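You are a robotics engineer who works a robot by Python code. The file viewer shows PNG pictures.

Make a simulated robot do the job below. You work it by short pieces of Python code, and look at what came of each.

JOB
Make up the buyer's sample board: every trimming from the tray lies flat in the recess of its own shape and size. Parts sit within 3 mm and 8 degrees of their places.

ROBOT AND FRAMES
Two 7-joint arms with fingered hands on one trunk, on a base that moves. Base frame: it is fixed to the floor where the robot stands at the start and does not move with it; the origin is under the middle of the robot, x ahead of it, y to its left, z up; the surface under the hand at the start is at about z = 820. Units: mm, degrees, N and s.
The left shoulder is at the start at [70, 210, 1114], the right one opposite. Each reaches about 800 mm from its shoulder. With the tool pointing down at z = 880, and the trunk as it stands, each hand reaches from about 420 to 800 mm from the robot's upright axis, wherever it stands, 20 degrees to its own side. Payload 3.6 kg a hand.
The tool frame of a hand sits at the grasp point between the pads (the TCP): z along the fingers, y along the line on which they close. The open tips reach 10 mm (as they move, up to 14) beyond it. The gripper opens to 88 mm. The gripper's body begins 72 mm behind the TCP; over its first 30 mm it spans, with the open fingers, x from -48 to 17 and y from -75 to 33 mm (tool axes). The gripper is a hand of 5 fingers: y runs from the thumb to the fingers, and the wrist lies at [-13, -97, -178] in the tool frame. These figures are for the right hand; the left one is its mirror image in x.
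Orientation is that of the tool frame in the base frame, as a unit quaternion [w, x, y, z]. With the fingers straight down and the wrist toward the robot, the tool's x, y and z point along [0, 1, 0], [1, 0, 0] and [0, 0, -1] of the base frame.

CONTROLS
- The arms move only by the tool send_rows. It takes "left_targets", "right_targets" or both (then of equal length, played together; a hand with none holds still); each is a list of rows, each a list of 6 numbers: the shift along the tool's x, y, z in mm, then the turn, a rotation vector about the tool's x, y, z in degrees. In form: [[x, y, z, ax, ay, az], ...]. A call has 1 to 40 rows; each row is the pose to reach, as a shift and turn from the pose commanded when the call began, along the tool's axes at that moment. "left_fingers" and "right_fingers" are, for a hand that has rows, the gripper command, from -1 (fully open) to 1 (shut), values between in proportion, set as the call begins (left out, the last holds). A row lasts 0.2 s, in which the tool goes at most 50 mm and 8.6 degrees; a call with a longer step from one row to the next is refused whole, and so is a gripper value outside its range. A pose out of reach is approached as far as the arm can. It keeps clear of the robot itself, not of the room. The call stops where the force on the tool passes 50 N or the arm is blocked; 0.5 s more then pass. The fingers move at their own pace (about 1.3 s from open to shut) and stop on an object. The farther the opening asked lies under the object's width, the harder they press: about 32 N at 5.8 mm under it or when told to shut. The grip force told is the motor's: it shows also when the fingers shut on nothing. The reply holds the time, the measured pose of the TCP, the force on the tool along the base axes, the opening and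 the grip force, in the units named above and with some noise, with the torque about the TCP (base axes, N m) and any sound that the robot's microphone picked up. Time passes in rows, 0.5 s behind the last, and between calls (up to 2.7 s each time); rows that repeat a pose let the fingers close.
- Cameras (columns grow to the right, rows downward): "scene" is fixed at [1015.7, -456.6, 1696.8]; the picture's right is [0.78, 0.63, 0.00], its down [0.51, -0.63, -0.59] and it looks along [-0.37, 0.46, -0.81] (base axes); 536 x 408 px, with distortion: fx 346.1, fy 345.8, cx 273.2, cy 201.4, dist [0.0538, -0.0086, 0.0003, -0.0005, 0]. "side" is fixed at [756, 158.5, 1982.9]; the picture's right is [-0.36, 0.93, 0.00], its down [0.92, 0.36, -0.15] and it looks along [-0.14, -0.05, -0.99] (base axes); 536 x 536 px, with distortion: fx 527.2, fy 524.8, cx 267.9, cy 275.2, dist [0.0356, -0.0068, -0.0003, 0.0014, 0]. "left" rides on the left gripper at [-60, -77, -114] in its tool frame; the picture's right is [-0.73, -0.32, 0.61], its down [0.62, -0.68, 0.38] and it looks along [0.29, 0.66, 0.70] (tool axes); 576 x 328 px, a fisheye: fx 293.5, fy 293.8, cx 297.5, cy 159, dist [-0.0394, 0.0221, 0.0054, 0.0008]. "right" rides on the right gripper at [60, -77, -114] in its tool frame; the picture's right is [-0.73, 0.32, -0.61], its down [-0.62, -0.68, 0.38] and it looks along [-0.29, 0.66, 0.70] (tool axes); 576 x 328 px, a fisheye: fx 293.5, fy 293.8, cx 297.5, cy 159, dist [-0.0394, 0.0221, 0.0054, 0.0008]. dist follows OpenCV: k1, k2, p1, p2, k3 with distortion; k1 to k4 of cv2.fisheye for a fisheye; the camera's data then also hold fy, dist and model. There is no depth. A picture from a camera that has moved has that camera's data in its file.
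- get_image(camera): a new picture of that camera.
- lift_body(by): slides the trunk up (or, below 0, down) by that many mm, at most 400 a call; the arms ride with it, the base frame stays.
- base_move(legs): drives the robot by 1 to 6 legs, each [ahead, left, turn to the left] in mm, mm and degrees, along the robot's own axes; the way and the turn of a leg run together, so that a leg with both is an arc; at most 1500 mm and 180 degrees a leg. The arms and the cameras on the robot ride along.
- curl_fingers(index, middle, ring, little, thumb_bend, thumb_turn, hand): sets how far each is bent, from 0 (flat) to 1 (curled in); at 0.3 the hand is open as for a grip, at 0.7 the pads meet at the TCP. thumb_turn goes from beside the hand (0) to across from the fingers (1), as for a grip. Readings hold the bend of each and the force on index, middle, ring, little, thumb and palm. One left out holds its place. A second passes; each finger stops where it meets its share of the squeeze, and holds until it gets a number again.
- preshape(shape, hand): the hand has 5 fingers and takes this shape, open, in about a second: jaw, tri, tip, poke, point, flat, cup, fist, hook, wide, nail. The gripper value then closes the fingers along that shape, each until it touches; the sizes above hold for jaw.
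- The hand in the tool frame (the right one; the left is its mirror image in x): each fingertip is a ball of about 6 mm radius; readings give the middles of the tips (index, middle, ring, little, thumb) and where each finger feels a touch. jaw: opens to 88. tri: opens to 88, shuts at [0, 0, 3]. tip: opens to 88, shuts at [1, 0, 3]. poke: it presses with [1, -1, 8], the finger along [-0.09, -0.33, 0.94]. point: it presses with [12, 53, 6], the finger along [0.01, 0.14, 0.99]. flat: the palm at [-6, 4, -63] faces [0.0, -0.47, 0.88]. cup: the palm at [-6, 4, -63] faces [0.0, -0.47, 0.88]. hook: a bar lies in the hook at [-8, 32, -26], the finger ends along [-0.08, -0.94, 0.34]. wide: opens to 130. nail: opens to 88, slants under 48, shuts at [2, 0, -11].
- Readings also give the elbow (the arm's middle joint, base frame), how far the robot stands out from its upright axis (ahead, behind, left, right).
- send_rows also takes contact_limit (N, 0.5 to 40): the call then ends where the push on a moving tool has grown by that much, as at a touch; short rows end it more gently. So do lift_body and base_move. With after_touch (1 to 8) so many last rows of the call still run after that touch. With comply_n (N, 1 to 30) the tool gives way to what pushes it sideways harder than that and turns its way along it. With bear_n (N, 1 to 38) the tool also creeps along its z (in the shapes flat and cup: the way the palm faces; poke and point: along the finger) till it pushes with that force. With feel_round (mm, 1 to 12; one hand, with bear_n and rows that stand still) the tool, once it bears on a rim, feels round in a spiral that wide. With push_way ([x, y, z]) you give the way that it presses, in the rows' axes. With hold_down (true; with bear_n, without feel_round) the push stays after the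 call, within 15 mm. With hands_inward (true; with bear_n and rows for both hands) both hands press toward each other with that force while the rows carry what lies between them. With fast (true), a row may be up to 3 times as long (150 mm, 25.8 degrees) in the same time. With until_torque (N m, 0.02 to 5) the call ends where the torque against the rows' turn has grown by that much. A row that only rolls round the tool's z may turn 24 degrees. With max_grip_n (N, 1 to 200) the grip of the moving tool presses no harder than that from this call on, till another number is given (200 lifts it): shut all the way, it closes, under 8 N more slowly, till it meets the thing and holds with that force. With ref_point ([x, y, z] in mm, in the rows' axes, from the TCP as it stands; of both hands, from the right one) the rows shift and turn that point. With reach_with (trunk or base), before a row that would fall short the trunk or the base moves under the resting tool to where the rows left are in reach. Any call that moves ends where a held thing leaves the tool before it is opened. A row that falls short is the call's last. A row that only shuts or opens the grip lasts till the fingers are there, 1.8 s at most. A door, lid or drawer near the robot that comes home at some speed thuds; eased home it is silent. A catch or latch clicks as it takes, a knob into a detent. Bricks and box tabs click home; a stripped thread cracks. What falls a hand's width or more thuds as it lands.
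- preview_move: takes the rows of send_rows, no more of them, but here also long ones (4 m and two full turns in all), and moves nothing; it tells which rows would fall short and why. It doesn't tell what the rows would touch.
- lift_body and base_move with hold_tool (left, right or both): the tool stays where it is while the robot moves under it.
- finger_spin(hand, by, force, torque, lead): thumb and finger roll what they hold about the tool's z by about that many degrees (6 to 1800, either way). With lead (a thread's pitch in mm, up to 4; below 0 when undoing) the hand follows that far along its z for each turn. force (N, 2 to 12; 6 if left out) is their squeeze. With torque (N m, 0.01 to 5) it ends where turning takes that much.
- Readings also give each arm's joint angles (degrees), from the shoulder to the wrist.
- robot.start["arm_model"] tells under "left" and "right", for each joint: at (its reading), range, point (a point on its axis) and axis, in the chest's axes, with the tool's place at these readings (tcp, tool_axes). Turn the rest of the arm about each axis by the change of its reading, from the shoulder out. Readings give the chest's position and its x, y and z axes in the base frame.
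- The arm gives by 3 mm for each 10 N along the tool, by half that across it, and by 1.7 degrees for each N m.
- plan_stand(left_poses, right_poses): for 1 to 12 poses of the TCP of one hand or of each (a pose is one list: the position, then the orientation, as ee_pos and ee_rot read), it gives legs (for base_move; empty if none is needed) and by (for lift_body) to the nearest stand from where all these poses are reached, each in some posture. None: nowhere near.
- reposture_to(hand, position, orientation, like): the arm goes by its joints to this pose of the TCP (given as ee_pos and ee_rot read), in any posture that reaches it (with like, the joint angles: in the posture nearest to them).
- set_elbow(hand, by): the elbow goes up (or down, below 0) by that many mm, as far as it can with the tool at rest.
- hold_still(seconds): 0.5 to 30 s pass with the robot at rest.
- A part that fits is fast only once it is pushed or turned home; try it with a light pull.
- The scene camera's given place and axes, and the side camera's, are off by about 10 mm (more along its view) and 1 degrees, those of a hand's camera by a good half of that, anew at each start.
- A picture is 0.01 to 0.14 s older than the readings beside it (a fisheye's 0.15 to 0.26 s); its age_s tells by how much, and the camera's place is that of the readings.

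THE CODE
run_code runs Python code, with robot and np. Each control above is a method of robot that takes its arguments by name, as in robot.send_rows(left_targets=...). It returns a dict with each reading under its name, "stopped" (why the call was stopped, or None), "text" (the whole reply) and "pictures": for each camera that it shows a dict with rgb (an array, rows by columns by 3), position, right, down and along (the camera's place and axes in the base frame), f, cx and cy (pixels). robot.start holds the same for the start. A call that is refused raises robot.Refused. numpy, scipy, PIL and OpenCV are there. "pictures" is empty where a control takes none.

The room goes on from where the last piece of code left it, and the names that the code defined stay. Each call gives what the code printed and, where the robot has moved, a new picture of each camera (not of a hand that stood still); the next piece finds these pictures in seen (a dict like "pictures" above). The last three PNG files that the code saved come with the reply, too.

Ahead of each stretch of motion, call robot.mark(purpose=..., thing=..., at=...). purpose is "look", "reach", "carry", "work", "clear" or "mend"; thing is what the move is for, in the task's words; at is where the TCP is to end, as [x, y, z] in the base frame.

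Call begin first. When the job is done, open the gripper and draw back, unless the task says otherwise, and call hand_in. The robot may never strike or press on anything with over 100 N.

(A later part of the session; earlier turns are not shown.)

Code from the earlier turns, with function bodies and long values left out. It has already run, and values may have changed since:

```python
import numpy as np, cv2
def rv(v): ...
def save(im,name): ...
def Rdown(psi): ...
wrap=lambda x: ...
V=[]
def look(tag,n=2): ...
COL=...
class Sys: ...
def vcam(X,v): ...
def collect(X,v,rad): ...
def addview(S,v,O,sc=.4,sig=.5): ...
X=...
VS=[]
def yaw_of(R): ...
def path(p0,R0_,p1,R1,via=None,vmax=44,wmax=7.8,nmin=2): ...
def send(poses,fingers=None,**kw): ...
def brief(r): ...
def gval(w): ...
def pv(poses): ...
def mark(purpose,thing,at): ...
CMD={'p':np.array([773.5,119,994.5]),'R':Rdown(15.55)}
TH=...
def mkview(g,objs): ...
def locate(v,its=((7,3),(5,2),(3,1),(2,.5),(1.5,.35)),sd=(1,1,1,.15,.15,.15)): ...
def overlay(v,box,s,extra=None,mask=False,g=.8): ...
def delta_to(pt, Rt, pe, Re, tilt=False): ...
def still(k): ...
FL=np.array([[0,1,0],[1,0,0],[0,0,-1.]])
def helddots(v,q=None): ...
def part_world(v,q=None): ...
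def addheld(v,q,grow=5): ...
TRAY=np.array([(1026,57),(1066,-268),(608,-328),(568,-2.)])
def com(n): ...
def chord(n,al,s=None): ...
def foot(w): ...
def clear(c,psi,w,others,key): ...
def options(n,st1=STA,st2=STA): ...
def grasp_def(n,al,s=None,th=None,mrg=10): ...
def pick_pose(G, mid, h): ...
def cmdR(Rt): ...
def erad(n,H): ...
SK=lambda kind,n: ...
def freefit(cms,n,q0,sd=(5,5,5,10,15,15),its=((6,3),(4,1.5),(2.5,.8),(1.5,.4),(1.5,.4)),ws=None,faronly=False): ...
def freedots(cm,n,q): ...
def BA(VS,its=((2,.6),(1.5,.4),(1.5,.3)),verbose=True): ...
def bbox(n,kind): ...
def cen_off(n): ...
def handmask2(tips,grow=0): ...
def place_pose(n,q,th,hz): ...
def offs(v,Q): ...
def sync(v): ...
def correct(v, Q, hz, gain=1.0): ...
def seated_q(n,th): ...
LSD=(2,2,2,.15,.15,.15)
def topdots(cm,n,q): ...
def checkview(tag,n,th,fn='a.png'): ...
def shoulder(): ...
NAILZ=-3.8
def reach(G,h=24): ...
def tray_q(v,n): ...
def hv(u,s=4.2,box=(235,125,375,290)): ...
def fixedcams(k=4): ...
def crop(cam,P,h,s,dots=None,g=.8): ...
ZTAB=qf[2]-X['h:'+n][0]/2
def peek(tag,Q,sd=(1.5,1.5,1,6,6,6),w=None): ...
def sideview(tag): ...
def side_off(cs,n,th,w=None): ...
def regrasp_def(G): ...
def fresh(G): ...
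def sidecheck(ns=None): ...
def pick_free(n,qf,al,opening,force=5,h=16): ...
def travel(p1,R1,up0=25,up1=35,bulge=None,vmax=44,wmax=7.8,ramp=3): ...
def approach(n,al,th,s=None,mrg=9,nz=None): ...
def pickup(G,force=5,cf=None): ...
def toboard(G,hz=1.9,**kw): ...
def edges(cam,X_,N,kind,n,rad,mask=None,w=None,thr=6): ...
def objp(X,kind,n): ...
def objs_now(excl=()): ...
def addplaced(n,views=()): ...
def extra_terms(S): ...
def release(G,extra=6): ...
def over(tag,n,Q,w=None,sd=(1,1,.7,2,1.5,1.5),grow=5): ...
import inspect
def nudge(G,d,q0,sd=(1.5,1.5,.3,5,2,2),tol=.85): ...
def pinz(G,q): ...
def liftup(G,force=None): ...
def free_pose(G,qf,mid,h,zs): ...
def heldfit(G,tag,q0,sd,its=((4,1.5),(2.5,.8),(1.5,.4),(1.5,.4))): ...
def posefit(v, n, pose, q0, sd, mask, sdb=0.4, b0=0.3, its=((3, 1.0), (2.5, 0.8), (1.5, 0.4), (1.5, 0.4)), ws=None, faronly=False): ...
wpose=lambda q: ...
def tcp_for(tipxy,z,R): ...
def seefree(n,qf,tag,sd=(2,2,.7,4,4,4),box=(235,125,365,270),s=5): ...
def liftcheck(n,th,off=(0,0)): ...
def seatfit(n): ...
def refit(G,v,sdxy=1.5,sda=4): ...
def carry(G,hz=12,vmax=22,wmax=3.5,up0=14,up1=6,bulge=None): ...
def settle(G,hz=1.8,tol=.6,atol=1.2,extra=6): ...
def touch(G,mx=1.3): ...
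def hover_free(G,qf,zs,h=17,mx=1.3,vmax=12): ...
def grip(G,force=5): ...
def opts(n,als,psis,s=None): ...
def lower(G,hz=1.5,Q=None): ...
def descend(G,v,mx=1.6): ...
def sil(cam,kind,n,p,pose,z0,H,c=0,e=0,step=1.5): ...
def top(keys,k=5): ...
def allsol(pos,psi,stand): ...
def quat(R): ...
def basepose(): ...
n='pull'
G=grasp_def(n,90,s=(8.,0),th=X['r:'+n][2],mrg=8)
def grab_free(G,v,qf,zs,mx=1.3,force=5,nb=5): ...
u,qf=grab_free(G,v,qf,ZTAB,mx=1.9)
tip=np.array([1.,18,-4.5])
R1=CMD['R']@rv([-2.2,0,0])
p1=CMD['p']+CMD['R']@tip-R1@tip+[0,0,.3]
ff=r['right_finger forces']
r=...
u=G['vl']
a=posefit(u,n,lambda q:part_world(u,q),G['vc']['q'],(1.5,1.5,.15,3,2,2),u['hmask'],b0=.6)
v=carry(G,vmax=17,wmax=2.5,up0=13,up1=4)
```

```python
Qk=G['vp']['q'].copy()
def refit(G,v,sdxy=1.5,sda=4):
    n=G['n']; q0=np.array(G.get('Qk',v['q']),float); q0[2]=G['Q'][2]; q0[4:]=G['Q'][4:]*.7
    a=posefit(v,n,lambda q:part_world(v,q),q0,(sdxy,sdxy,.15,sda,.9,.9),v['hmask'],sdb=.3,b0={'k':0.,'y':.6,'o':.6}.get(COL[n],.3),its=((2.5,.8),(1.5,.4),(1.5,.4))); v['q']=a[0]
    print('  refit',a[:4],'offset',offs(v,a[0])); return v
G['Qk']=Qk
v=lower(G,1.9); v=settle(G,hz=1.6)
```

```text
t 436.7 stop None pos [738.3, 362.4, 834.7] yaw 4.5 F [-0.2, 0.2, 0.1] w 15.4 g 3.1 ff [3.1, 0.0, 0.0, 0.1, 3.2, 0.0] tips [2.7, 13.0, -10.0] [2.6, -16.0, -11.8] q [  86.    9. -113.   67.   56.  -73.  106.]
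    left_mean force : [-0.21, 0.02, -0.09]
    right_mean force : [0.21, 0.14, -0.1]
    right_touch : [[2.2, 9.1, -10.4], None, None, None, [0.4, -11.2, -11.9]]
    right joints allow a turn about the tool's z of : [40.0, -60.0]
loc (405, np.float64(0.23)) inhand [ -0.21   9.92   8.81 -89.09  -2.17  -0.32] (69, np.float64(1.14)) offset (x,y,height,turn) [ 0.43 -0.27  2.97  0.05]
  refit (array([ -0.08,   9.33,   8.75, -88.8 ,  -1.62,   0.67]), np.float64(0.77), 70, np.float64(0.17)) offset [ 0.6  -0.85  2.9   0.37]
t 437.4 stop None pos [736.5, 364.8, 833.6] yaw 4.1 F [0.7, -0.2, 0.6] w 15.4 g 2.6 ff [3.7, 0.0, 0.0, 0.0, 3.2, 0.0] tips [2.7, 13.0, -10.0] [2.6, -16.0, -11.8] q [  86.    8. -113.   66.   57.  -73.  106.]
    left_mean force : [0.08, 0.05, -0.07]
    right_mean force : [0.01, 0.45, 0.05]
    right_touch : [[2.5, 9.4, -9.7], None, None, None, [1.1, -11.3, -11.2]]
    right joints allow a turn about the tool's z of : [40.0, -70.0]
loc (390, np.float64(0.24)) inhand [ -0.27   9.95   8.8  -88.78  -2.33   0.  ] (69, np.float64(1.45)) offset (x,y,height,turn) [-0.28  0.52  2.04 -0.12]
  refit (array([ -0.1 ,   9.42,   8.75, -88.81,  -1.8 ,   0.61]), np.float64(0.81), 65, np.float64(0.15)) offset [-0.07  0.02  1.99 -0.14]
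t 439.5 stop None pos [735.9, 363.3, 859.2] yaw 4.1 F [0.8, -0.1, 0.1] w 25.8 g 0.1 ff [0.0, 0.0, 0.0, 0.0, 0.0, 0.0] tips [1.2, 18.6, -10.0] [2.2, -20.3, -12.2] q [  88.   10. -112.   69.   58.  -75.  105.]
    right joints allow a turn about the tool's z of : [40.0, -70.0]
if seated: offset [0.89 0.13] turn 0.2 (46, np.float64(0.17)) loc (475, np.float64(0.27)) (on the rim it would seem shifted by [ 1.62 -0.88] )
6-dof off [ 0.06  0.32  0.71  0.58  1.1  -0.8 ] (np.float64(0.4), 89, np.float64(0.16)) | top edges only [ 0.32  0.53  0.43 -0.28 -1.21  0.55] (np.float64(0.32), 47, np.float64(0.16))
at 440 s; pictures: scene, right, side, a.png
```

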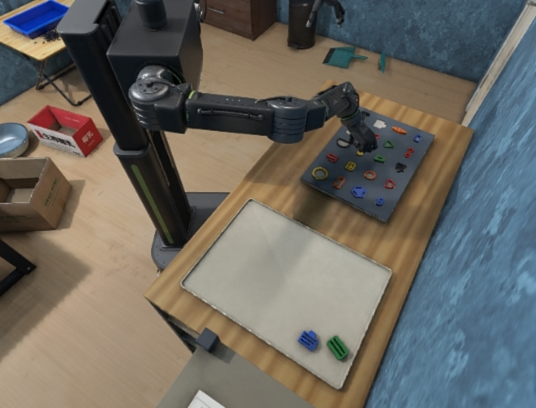

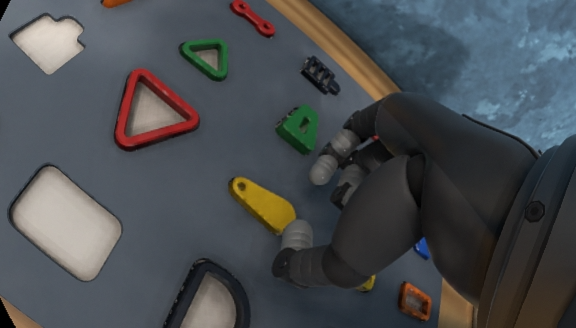

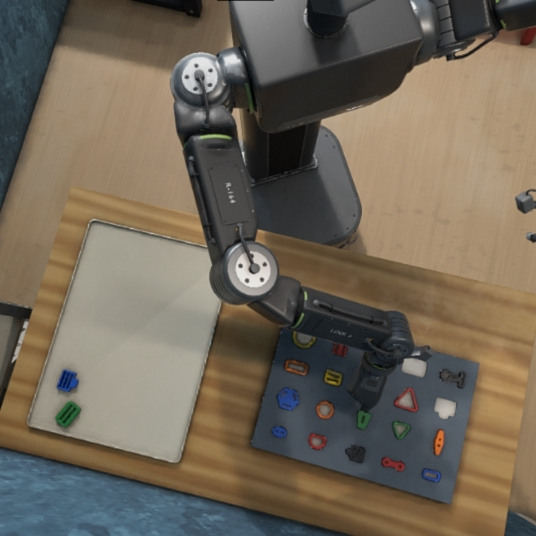

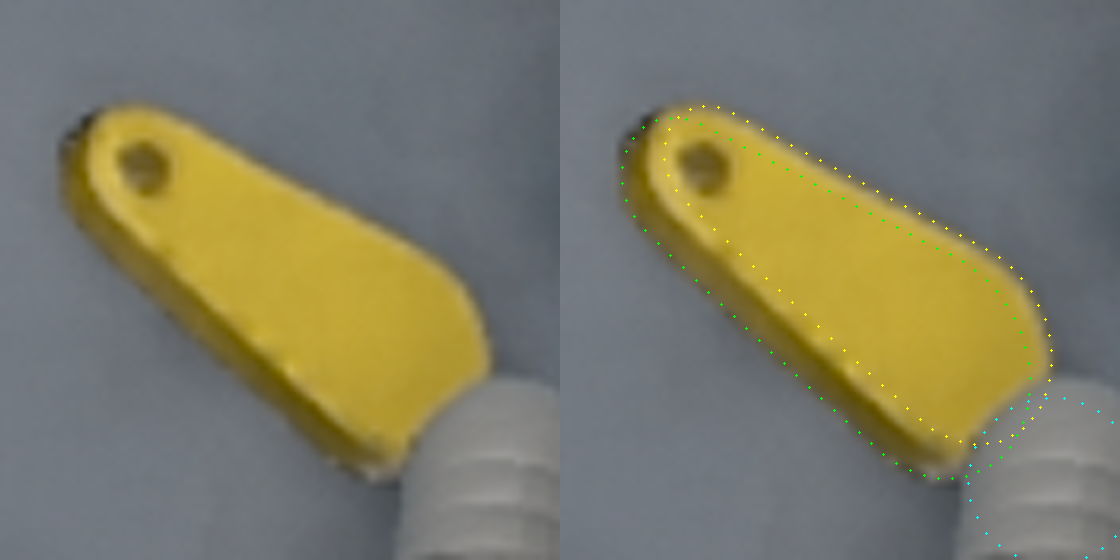

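```python
opts('sliderL',(0,),(95.5,)); opts('ladderB',(270,),(-84.4,),s=(-3,0))
print(TRAY, X['zt'])
a=(np.array([1011.6,-196,850.]),Rdown(-17)); ps=travel(a[0],a[1]); print(None if ps is None else len(ps))
pb=np.array([660,447.5,845.]); Rb=Rdown(95.5)
for b in (0,40,80):
    d=pb-a[0]; d[2]=0; nrm=np.array([d[1],-d[0],0])/np.linalg.norm(d)
    ps2=path(a[0]-[0,0,8],a[1],pb,Rb,via=[a[0]+d*.12+nrm*b+[0,0,4],pb-d*.12+nrm*b+[0,0,6]],vmax=24,wmax=3.6,ramp=5)
    print(b,len(ps2),pv(ps[::3]+[a,(a[0]-[0,0,30],a[1])]+ps2[::2]+[ps2[-1],(pb-[0,0,11],Rb)])[:250])
```

```text
sliderL pick al 0 psi -17 w 47.6 reach 40 [('rim', -4), ('ladderB', 13)]
   place psi 95.5 reach 30 [('dL', 1), ('snap', 8)]
ladderB pick al 270 psi 3 w 40.6 reach 52 [('sliderL', 9), ('rim', 41)]
   place psi -84.4 reach -99 [('triL', 15), ('snap', 38)]
[[1026.   57.]
 [1066. -268.]
 [ 608. -328.]
 [ 568.   -2.]] [824.83]
19
0 37 every row is in reach
40 37 every row is in reach
80 37 every row is in reach
at 440 s; pictures: scene, side
```

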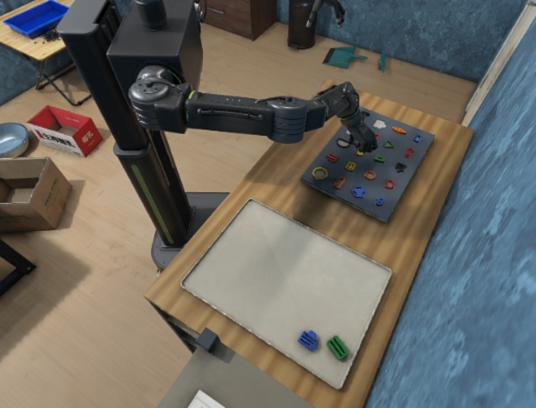

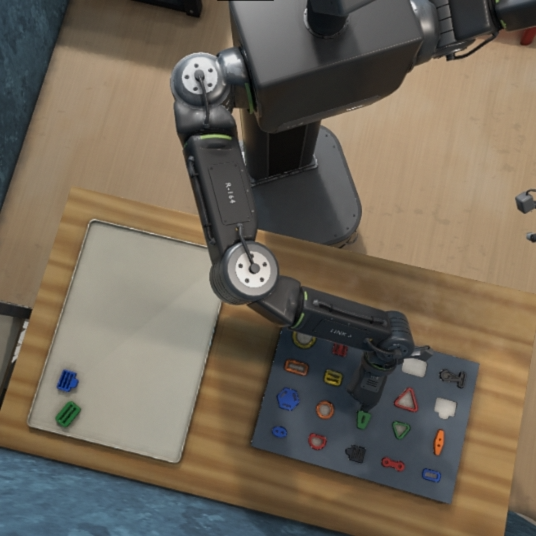

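```python
n='sliderL'
G,v=approach(n,0,X['r:'+n][2],mrg=4.6,nz=-1.3)
if v is not None: save(G['im'],'a.png')
```

```text
w 47.6 psi -17 -> 96 tray [('rim', -4)] board [('dL', 1)]
t 444.3 stop None pos [1014.9, -193.6, 848.8] yaw -16.6 F [0.6, 0.4, -0.1] w 50.9 g 0.1 ff [0.1, 0.0, 0.0, 0.0, 0.1, 0.0] tips [0.3, 31.9, -8.2] [0.8, -33.0, -9.1] q [  90.   72. -120.   58.   72.  -40.   60.]
    right joints allow a turn about the tool's z of : [50.0, -20.0]
loc (98, np.float64(0.39)) [ 0.95 -0.58  1.63  0.06 -0.01 -0.  ] hand off by [4.35 0.57 0.61]
H [8.4  0.87] w 47.6
at 444 s; pictures: scene, right, side, a.png
```

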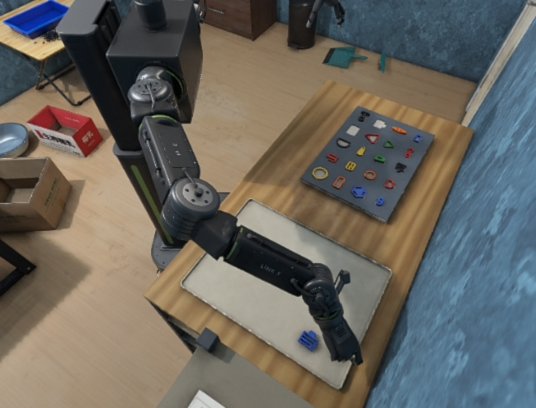

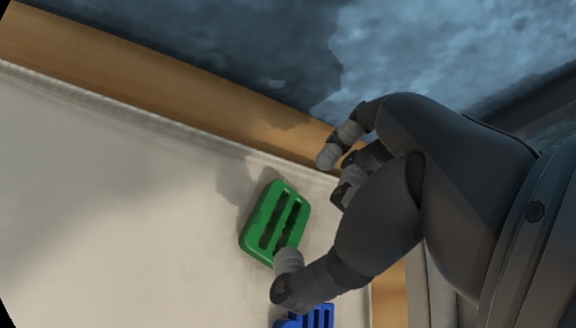

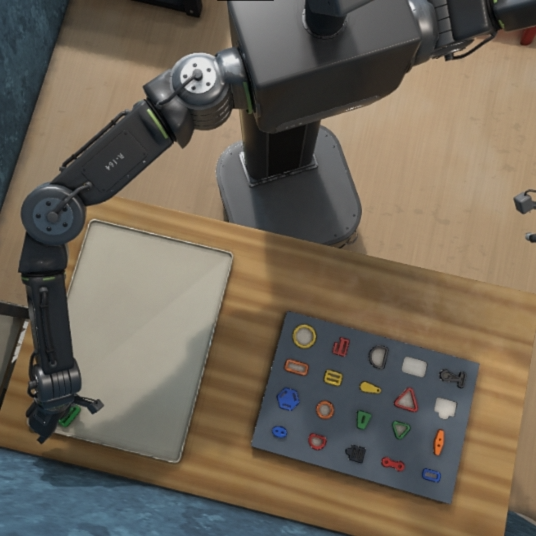

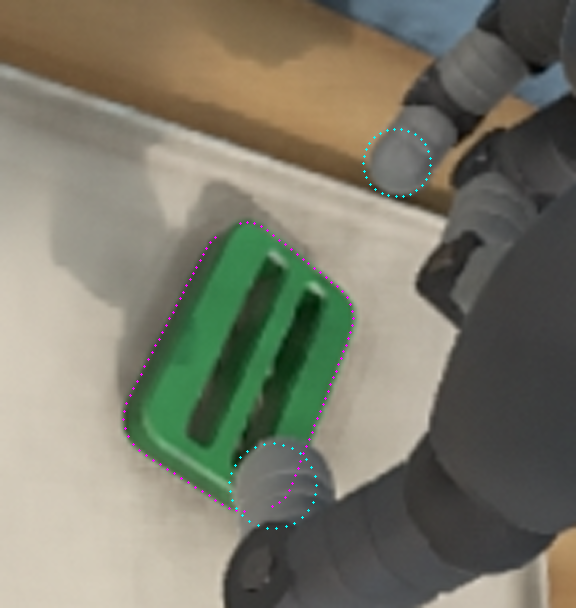

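```python
def stepdown(G,v,h,mx,nz,k=2,**kw):
    n=G['n']; pe,Re=sync(v); pt,Rt=pick_pose(G,np.array([mx,0,nz]),h); p1,R1=delta_to(pt,Rt,pe,Re); mark('reach',TH[n],pt)
    r=send(path(CMD['p'],CMD['R'],p1,R1,via=[[*p1[:2],(p1[2]+CMD['p'][2])/2]],vmax=10)+[(p1,R1)]*k,**kw); brief(r)
    g=look(n+'_s%d'%len(V),2); v=mkview(g,objs_now()); l=locate(v,sd=LSD); pe,Re=sync(v)
    print('loc',l,X['v:'+v['id']]-X['he'],'hand off by (ahead,left,z)',FL@Re.T@(pe-pt),'yaw %.1f'%wrap(yaw_of(Re)-yaw_of(Rt))); save(overlay(v,(200,110,380,300),3.6),'a.png'); return v
v=stepdown(G,v,8.5,.7,-2.2)
```

```text
t 445.4 stop None pos [1011.3, -194.4, 833.0] yaw -17.1 F [0.4, 0.4, 0.2] w 50.9 g 0.0 ff [0.0, 0.1, 0.0, 0.1, 0.0, 0.1] tips [0.3, 31.9, -8.2] [0.8, -33.0, -9.1] q [  88.   71. -120.   58.   71.  -38.   63.]
    left_mean force : [0.12, 0.03, 0.23]
    right_mean force : [-0.06, -0.36, 0.12]
    right joints allow a turn about the tool's z of : [50.0, -20.0]
loc (96, np.float64(0.4)) [ 0.43  0.74  0.91  0.01 -0.01 -0.09] hand off by (ahead,left,z) [-0.86  0.47 -0.62] yaw -0.0
at 445 s; pictures: scene, right, side, a.png
```

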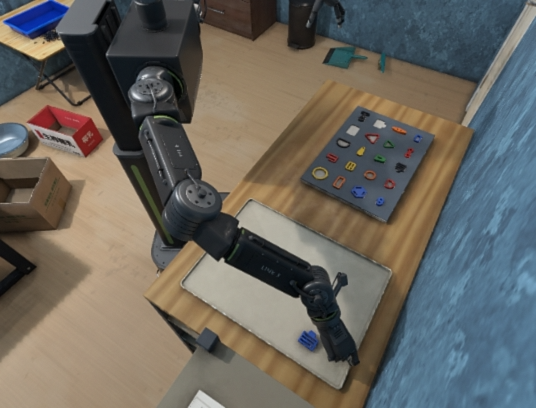

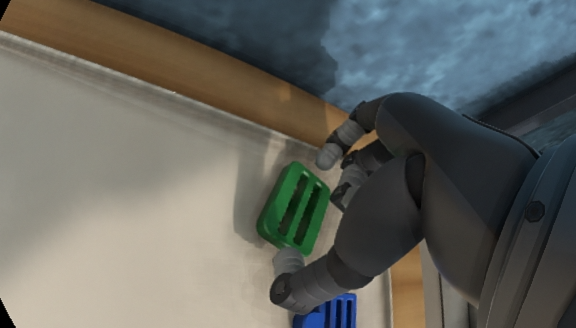

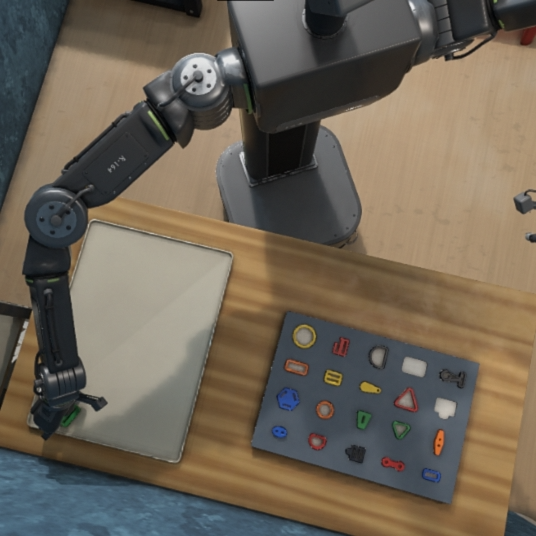

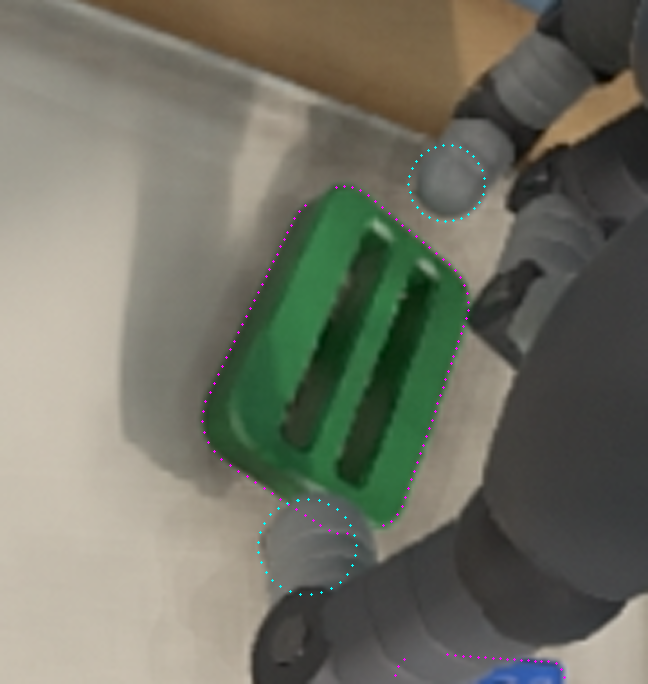

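```python
pe,Re=sync(v); p1=pe+Re@[-.3,.6,7.2]; mark('reach',TH[n],p1-[0,0,3])
r=send([(pe+(p1-pe)*t,CMD['R']) for t in (.5,1)]); 
r=send([(p1-[0,0,z],CMD['R']) for z in (.5,1.5)],gval(48.4),max_grip_n=200); brief(r)
r=send(still(4),bear_n=3); brief(r)
g=look(n+'_t%d'%len(V),2); v=mkview(g,objs_now()); l=locate(v,sd=LSD); pe,Re=sync(v); pt,Rt=pick_pose(G,np.array([.7,0,0]),0)
print('loc',l,'hand off by (ahead,left,z)',FL@Re.T@(pe-pt)); G['vt']=v
save(overlay(v,(200,110,380,300),3.6),'a.png')
```

```text
t 447.2 stop None pos [1010.7, -193.4, 824.4] yaw -17.1 F [-0.3, 1.0, 0.4] w 48.1 g 0.0 ff [0.1, 0.0, 0.0, 0.1, 0.1, 0.0] tips [-0.5, 30.5, -11.4] [0.0, -30.6, -11.4] q [  86.   70. -120.   57.   71.  -37.   63.]
    right joints allow a turn about the tool's z of : [50.0, -20.0]
t 448.3 stop None pos [1011.4, -193.9, 820.6] yaw -17.1 F [-0.2, 0.1, 0.6] w 48.1 g 0.0 ff [0.1, 0.0, 0.1, 0.0, 1.1, 0.0] tips [-0.5, 30.5, -11.4] [0.0, -30.6, -11.4] q [  85.   70. -120.   56.   72.  -37.   63.]
    left_mean force : [-0.26, 0.23, 0.05]
    right_mean force : [-0.07, -0.05, -0.11]
    right_touch : [None, None, None, None, [-2.6, -28.7, -3.8]]
    right joints allow a turn about the tool's z of : [50.0, -20.0]
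loc (72, np.float64(0.38)) hand off by (ahead,left,z) [ 0.23  0.3  -4.55]
at 448 s; pictures: scene, right, side, a.png
```

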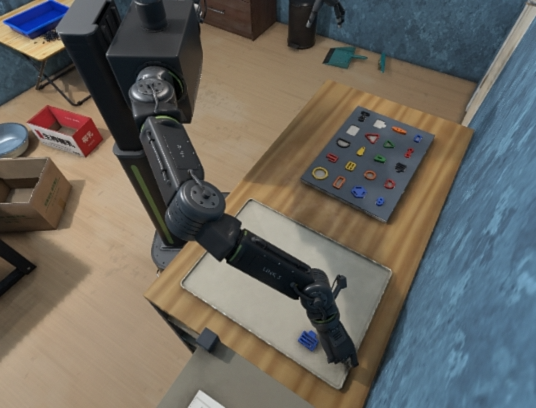

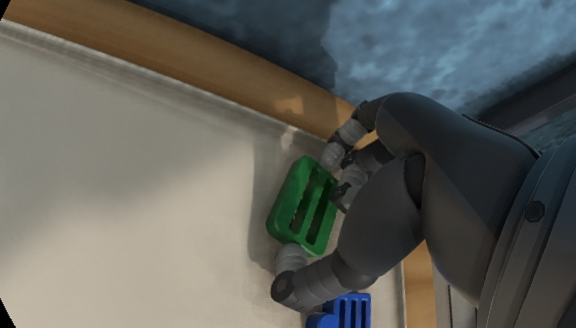

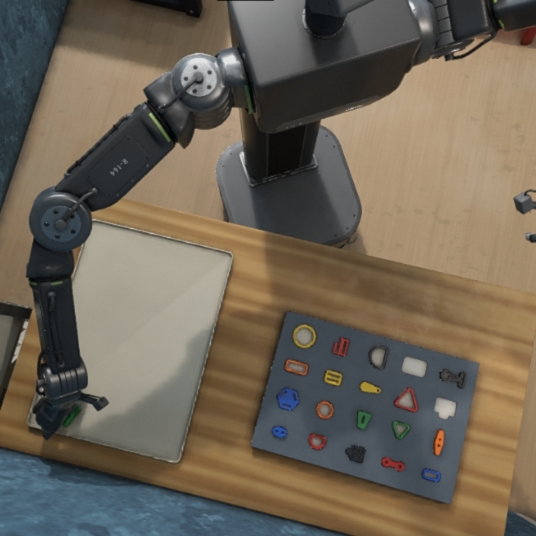

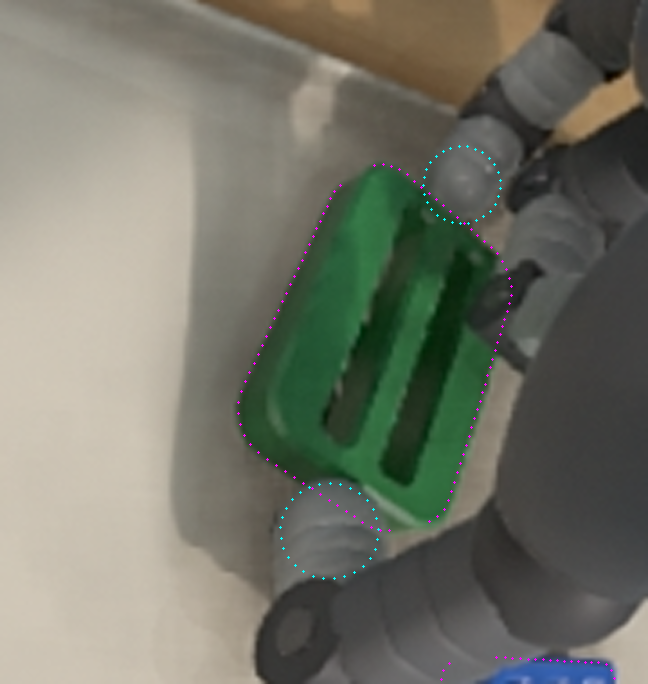

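```python
r=send(still(2),bear_n=3); brief(r)
g=look(n+'_t%d'%len(V),2); v=mkview(g,objs_now()); l=locate(v,sd=LSD); pe,Re=sync(v); G['vt']=v; print(pe)
ok=pickup(G,5); print(ok)
```

```text
t 448.9 stop None pos [1011.1, -193.6, 820.5] yaw -17.1 F [-0.5, 1.1, 2.3] w 47.9 g 0.1 ff [0.3, 0.0, 0.0, 0.0, 2.1, 0.1] tips [-0.5, 30.5, -11.4] [0.0, -30.6, -11.4] q [  85.   70. -120.   56.   72.  -37.   63.]
    left_mean force : [0.16, -0.23, 0.19]
    right_mean force : [0.33, -0.16, 2.05]
    right_touch : [[2.7, 28.9, -3.7], None, None, None, [-2.6, -28.0, -4.4]]
    right joints allow a turn about the tool's z of : [50.0, -20.0]
[1011.23 -196.19  819.53]
t 449.9 stop None pos [1011.8, -194.5, 819.3] yaw -17.2 F [0.4, 0.6, 2.1] w 44.3 g 5.1 ff [7.8, 0.0, 0.0, 0.0, 5.8, 0.1] tips [-0.9, 28.6, -11.2] [0.1, -26.7, -11.5] q [  85.   70. -120.   56.   71.  -36.   63.]
    left_mean force : [0.13, -0.16, -0.09]
    right_mean force : [0.36, 0.34, 2.53]
    right_touch : [[1.4, 25.9, -9.5], None, None, None, [-0.1, -23.5, -11.7]]
    right joints allow a turn about the tool's z of : [50.0, -20.0]
part width 47.6
before [ 0.24  0.22 10.6   0.    0.    0.  ] 
held   [ 0.96  0.58 10.58 -0.56 -0.01  0.54] (59, np.float64(0.21)) H [8.41 0.87]
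t 451.1 stop None pos [1012.6, -194.8, 840.3] yaw -17.2 F [-0.2, 0.4, -0.1] w 44.3 g 5.2 ff [5.6, 0.0, 0.1, 0.0, 5.6, 0.0] tips [-0.9, 28.6, -11.2] [0.1, -26.7, -11.5] q [  88.   72. -118.   59.   70.  -40.   62.]
    right_touch : [[0.0, 25.4, -11.3], None, None, None, [0.6, -22.3, -10.6]]
    right joints allow a turn about the tool's z of : [50.0, -20.0]
lifted [ 1.19  0.59 10.58 -0.36 -0.2   1.2 ] (59, np.float64(0.19))
True
at 451 s; pictures: scene, right, side, a.png
```

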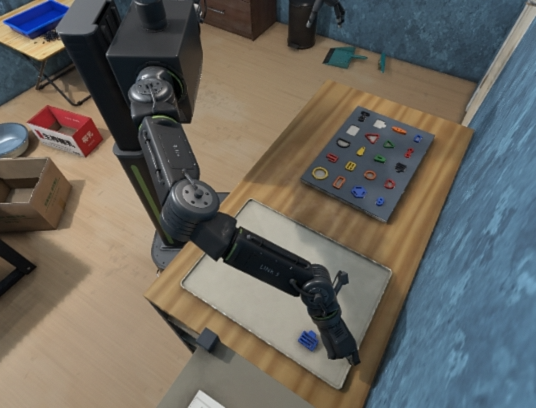

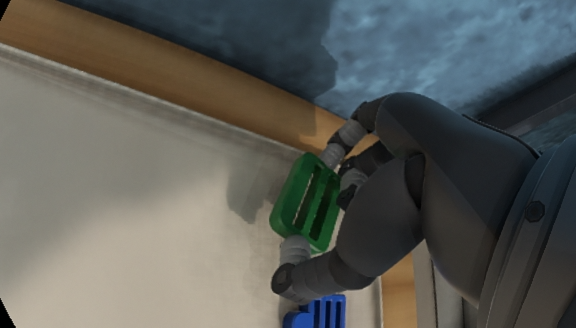

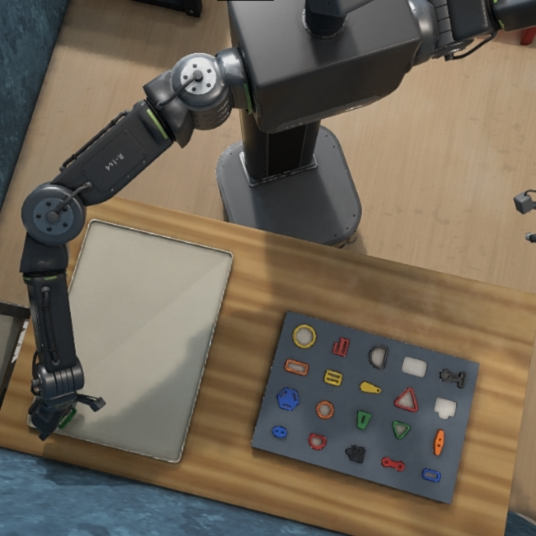

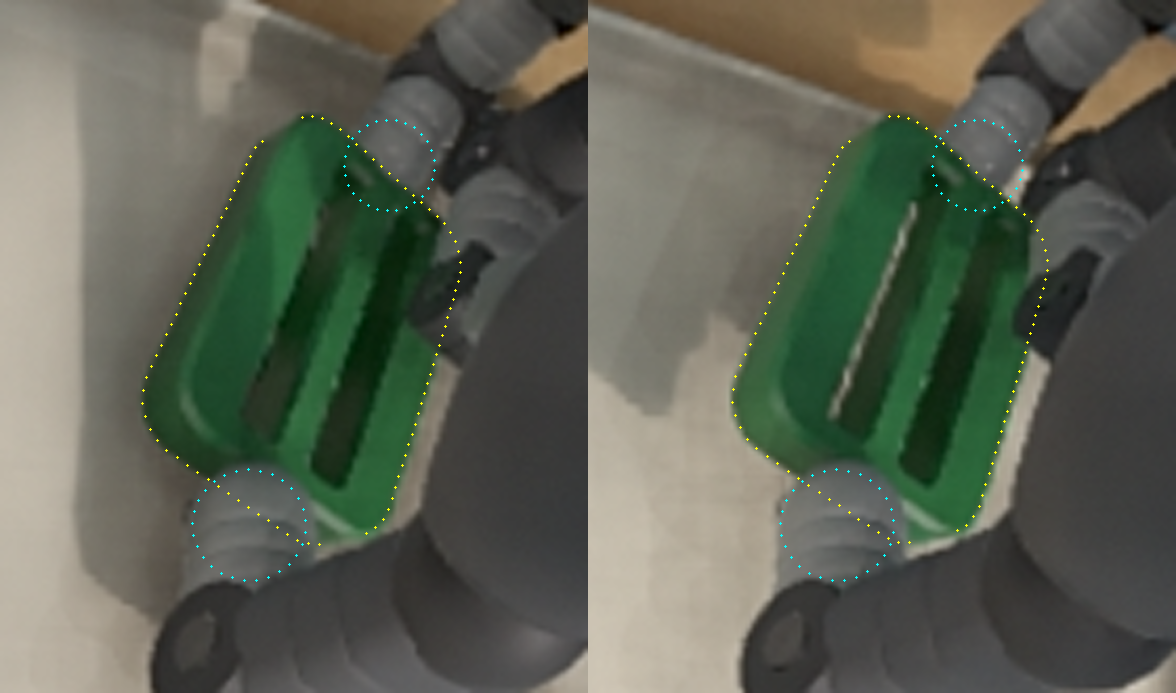

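```python
u=G['vl']; q0=u['q'].copy(); q0[2]=9.85; a=posefit(u,n,lambda q:part_world(u,q),q0,(1.5,1.5,.1,3,1.2,1.2),u['hmask'],b0=.2); print(a[:4]); u['q']=a[0]; G['Q']=a[0].copy()
v=carry(G,vmax=22,wmax=3.4,up0=12,up1=8)
if v is not None: save(np.hstack([hv(G['vl']),hv(v)]),'a.png')
```

```text
(array([ 1.76,  0.15,  9.85, -0.27, -0.32,  0.99]), np.float64(0.12), 59, np.float64(0.17))
t 459.9 stop None pos [658.0, 445.4, 845.3] yaw 96.0 F [-0.1, -0.9, 0.2] w 43.6 g 5.2 ff [5.8, 0.0, 0.0, 0.0, 5.7, 0.1] tips [0.0, 28.2, -11.3] [-0.5, -26.7, -11.3] q [  82.    9. -103.   57.  100.  -37.  -14.]
    right_touch : [[1.0, 24.3, -11.8], None, None, None, [0.5, -22.9, -11.0]]
    right joints allow a turn about the tool's z of : [0.0, -30.0]
rows 40 took 8.3
loc (143, np.float64(0.25)) inhand [ 1.24  0.31  9.86  0.78 -0.47 -0.52] (59, np.float64(0.13)) offset (x,y,height,turn) [-2.87 -2.78 13.    1.26]
  refit (array([ 1.24,  0.1 ,  9.86,  0.43, -0.31,  0.12]), np.float64(0.29), 57, np.float64(0.16)) offset [-2.62 -2.56 12.85  0.9 ]
at 460 s; pictures: scene, right, side, a.png
```

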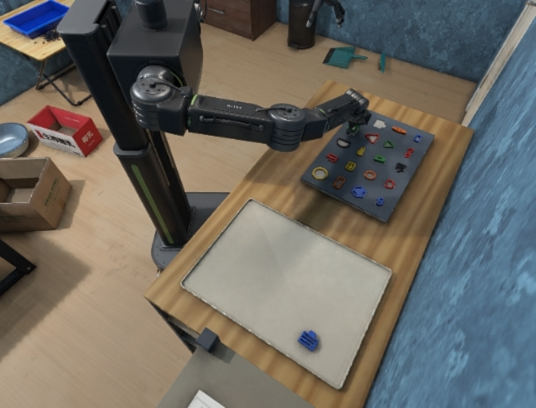

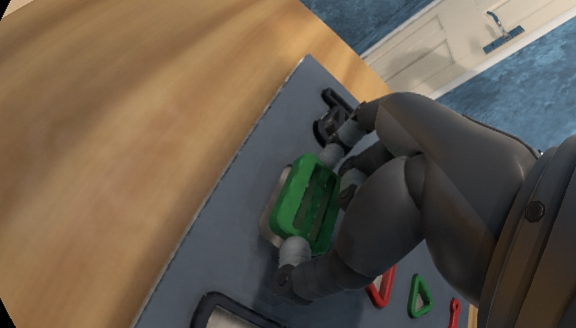

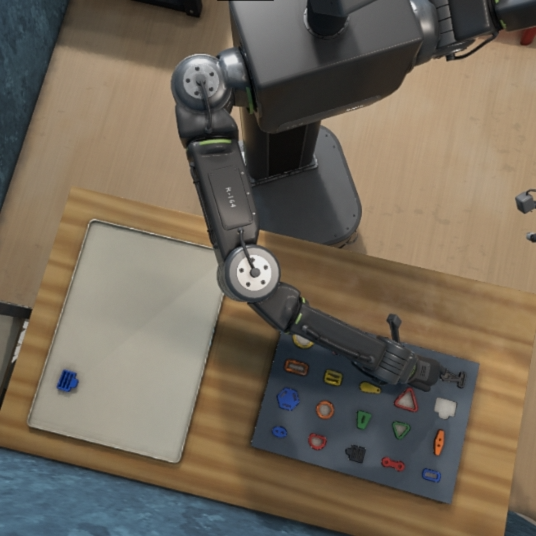

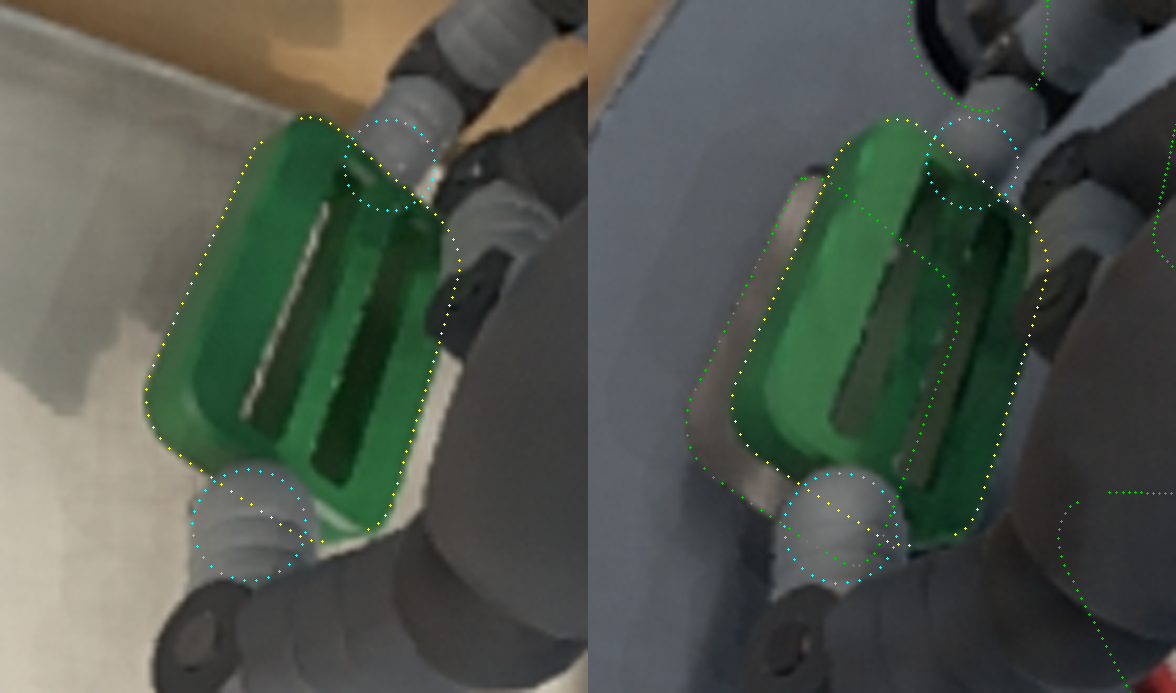

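```python
G['Qk']=G['vp']['q'].copy(); v=lower(G,2.8); save(hv(v,4.5),'a.png')
```

```text
t 461.2 stop None pos [662.8, 447.3, 834.5] yaw 95.2 F [0.1, -0.2, -1.2] w 43.6 g 5.1 ff [5.8, 0.1, 0.1, 0.0, 5.8, 0.0] tips [0.0, 28.2, -11.3] [-0.5, -26.7, -11.3] q [  82.    7. -106.   54.  102.  -36.  -15.]
    left_mean force : [-0.37, 0.36, -0.08]
    right_mean force : [-0.49, 0.0, -0.01]
    right_touch : [[0.8, 25.0, -11.1], None, None, None, [0.2, -22.9, -11.3]]
    right joints allow a turn about the tool's z of : [0.0, -20.0]
loc (148, np.float64(0.39)) inhand [ 1.33  0.28  9.86  0.75 -0.31 -0.17] (59, np.float64(0.19)) offset (x,y,height,turn) [ 1.41 -1.34  2.63  0.61]
  refit (array([ 1.37,  0.07,  9.86,  0.44, -0.3 ,  0.42]), np.float64(0.27), 57, np.float64(0.19)) offset [ 1.62 -1.28  2.62  0.29]
at 461 s; pictures: scene, right, side, a.png
```

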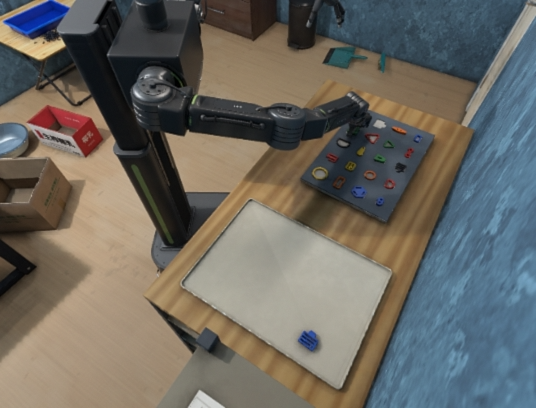

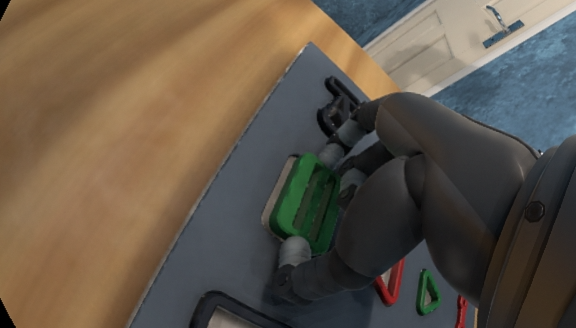

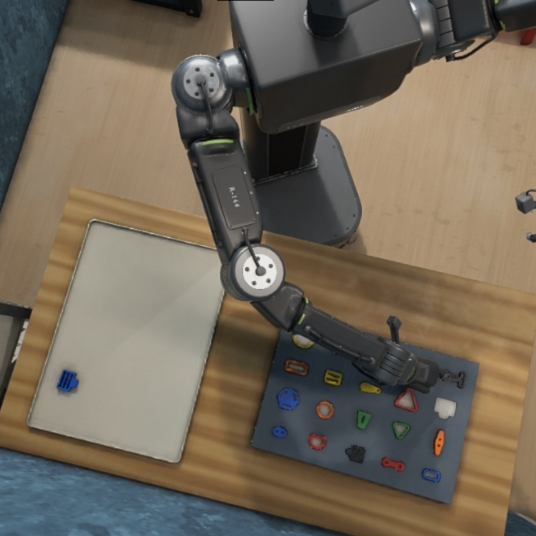

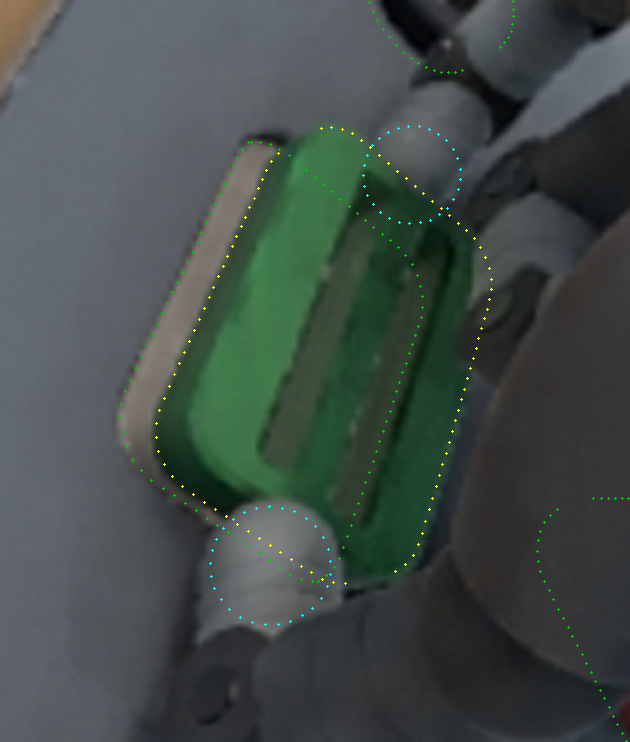

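```python
def localoff(v,n):
    # shift of the recess's own outline against the model, in this view
    u=dict(v); u['objs']=[('r',n)]; k='r:'+n; r0=X[k].copy()
    for rad,sc_ in ((2,.6),(1.5,.3)):
        S=Sys(X,[k]); addview(S,u,collect(X,u,rad),sc_); S.prior(k,r0,[1,1,.5]); S.solve()
    d=X[k]-r0; X[k]=r0; return d
print(localoff(v,n))
v=lower(G,2.3); print(localoff(v,n)); save(hv(v,4.5),'a.png')
```

```text
[ 0.02 -0.34  0.14]
t 461.8 stop None pos [659.8, 447.9, 834.3] yaw 95.2 F [-0.1, -0.6, -0.2] w 43.6 g 4.8 ff [5.8, 0.0, 0.0, 0.0, 5.8, 0.0] tips [0.0, 28.2, -11.3] [-0.5, -26.7, -11.3] q [  82.    7. -106.   54.  102.  -35.  -15.]
    left_mean force : [-0.57, -0.09, -0.33]
    right_mean force : [-0.33, 0.39, -0.24]
    right_touch : [[1.0, 25.0, -10.9], None, None, None, [0.1, -22.5, -10.8]]
    right joints allow a turn about the tool's z of : [0.0, -20.0]
loc (112, np.float64(0.22)) inhand [ 1.21  0.29  9.87  0.77 -0.28 -0.16] (59, np.float64(0.17)) offset (x,y,height,turn) [-1.69 -1.43  2.85  0.68]
  refit (array([ 1.29,  0.08,  9.86,  0.53, -0.31,  0.3 ]), np.float64(0.26), 57, np.float64(0.19)) offset [-1.5  -1.34  2.84  0.43]
[0. 0. 0.]
at 462 s; pictures: scene, side, a.png
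```

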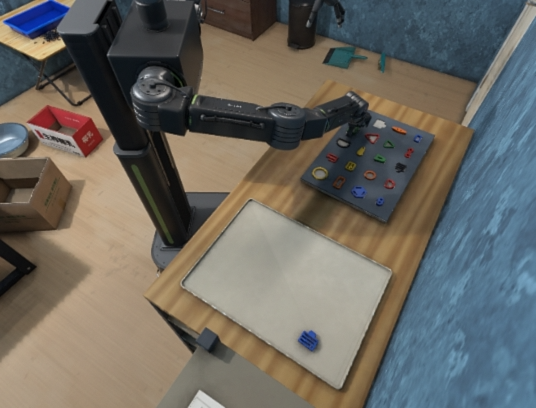

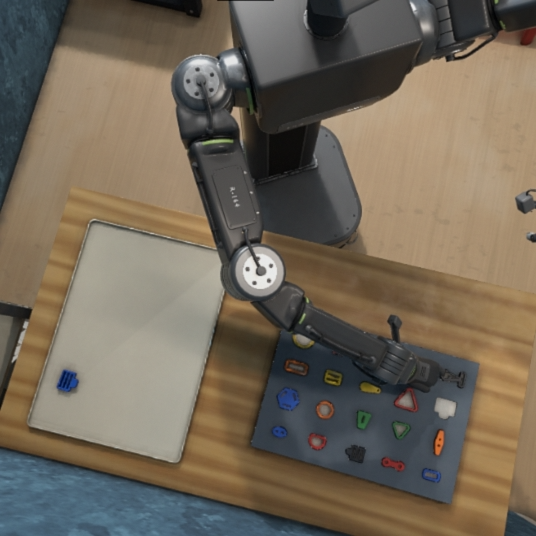

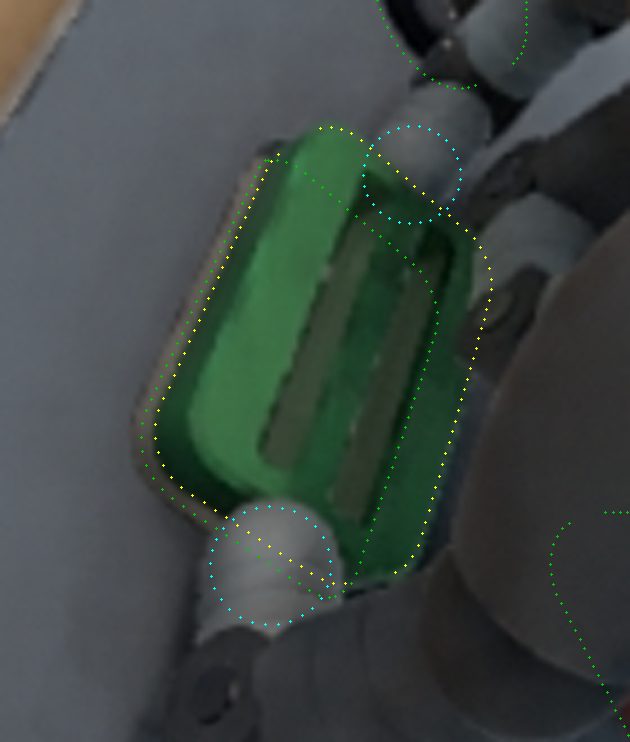

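```python
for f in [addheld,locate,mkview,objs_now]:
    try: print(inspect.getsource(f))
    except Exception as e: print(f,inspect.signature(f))
print(X['v:'+v['id']]-X['he']); print([ (u['tag'],(X['v:'+u['id']]-X['he']).round(2)) for u in VS[-2:] if 'tag' in u])
save(overlay(v,(180,30,480,328),3.6,g=.55),'a.png')
```

```text
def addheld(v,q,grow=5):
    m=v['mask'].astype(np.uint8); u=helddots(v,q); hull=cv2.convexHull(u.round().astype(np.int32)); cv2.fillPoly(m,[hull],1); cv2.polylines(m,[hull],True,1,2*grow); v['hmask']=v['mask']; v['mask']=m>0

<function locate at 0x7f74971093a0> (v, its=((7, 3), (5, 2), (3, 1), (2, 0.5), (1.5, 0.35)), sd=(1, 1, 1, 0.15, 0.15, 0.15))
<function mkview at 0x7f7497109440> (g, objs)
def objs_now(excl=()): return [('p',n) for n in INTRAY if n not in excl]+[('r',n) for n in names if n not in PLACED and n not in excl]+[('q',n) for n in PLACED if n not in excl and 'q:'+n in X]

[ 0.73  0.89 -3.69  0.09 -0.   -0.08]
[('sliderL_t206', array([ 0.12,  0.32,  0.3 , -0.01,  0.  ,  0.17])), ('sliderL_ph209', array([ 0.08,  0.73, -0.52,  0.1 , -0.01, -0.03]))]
at 462 s; pictures: a.png
```

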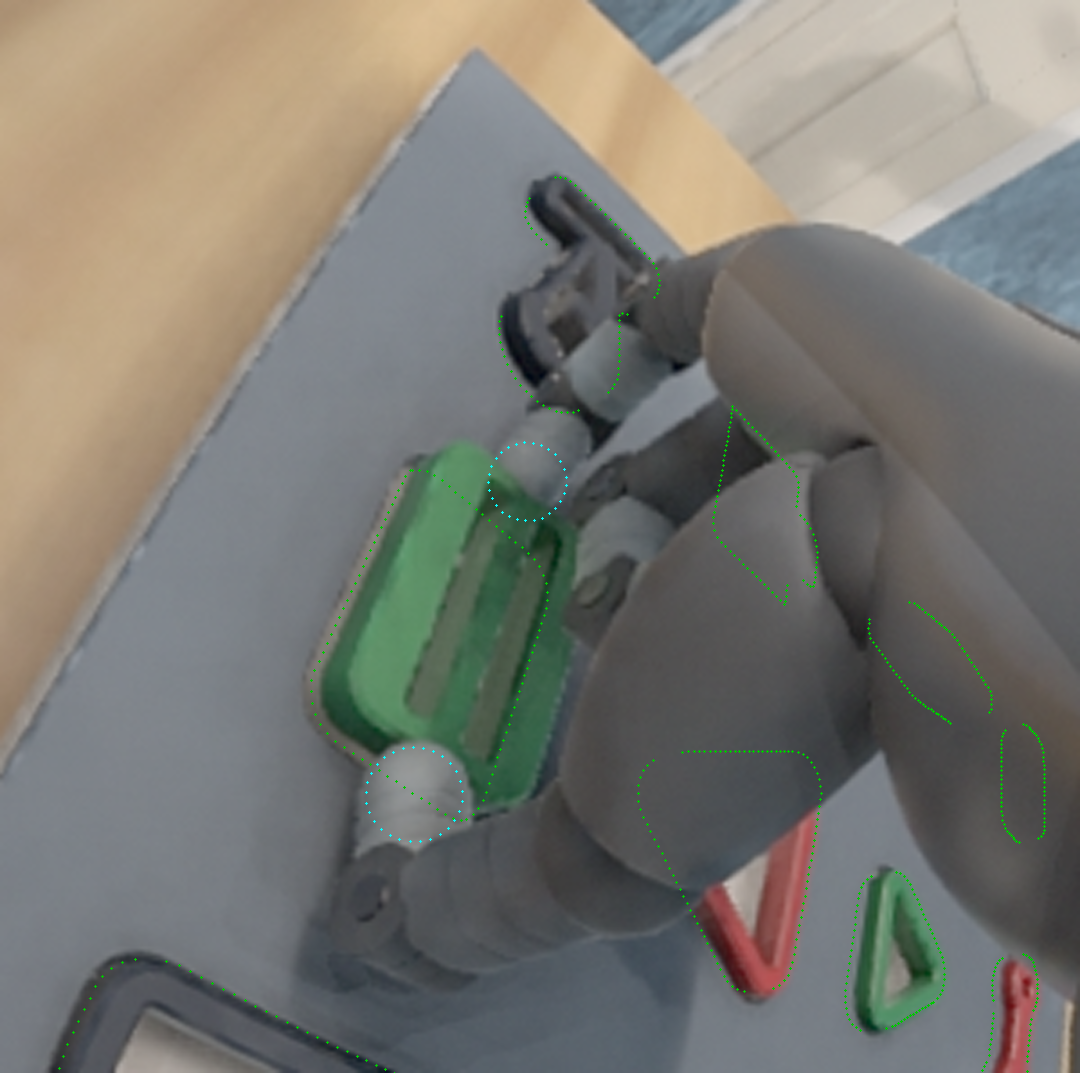

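```python
def reloc(G,v,ref,grow=1):
    v['mask']=v['hmask']; addheld(v,v['q'],grow); best=None
    for its in (((3,1),(2,.5),(1.5,.35),(1.5,.35)),((2,.6),(1.5,.35),(1.5,.35))):
        X['v:'+v['id']]=ref.copy(); l=locate(v,its=its,sd=LSD); print(l,(X['v:'+v['id']]-X['he']).round(2))
        if best is None or l[1]-.002*l[0]<best[0]: best=(l[1]-.002*l[0],X['v:'+v['id']].copy())
    X['v:'+v['id']]=best[1]; print('offset',offs(v,v['q']),'local',localoff(v,G['n']))
ref=X['v:'+VS[-1]['id']].copy(); reloc(G,v,ref)
save(overlay(v,(180,30,480,328),3.6,g=.55,extra=[(helddots(v),(255,255,0))]),'a.png')
```

```text
(124, np.float64(0.18)) [ 1.35  1.22 -2.34  0.08  0.05  0.02]
(124, np.float64(0.18)) [ 1.35  1.2  -2.32  0.07  0.06  0.02]
offset [-0.42 -0.38  2.21  0.34] local [-0.02  0.11  0.09]
at 462 s; pictures: a.png
```

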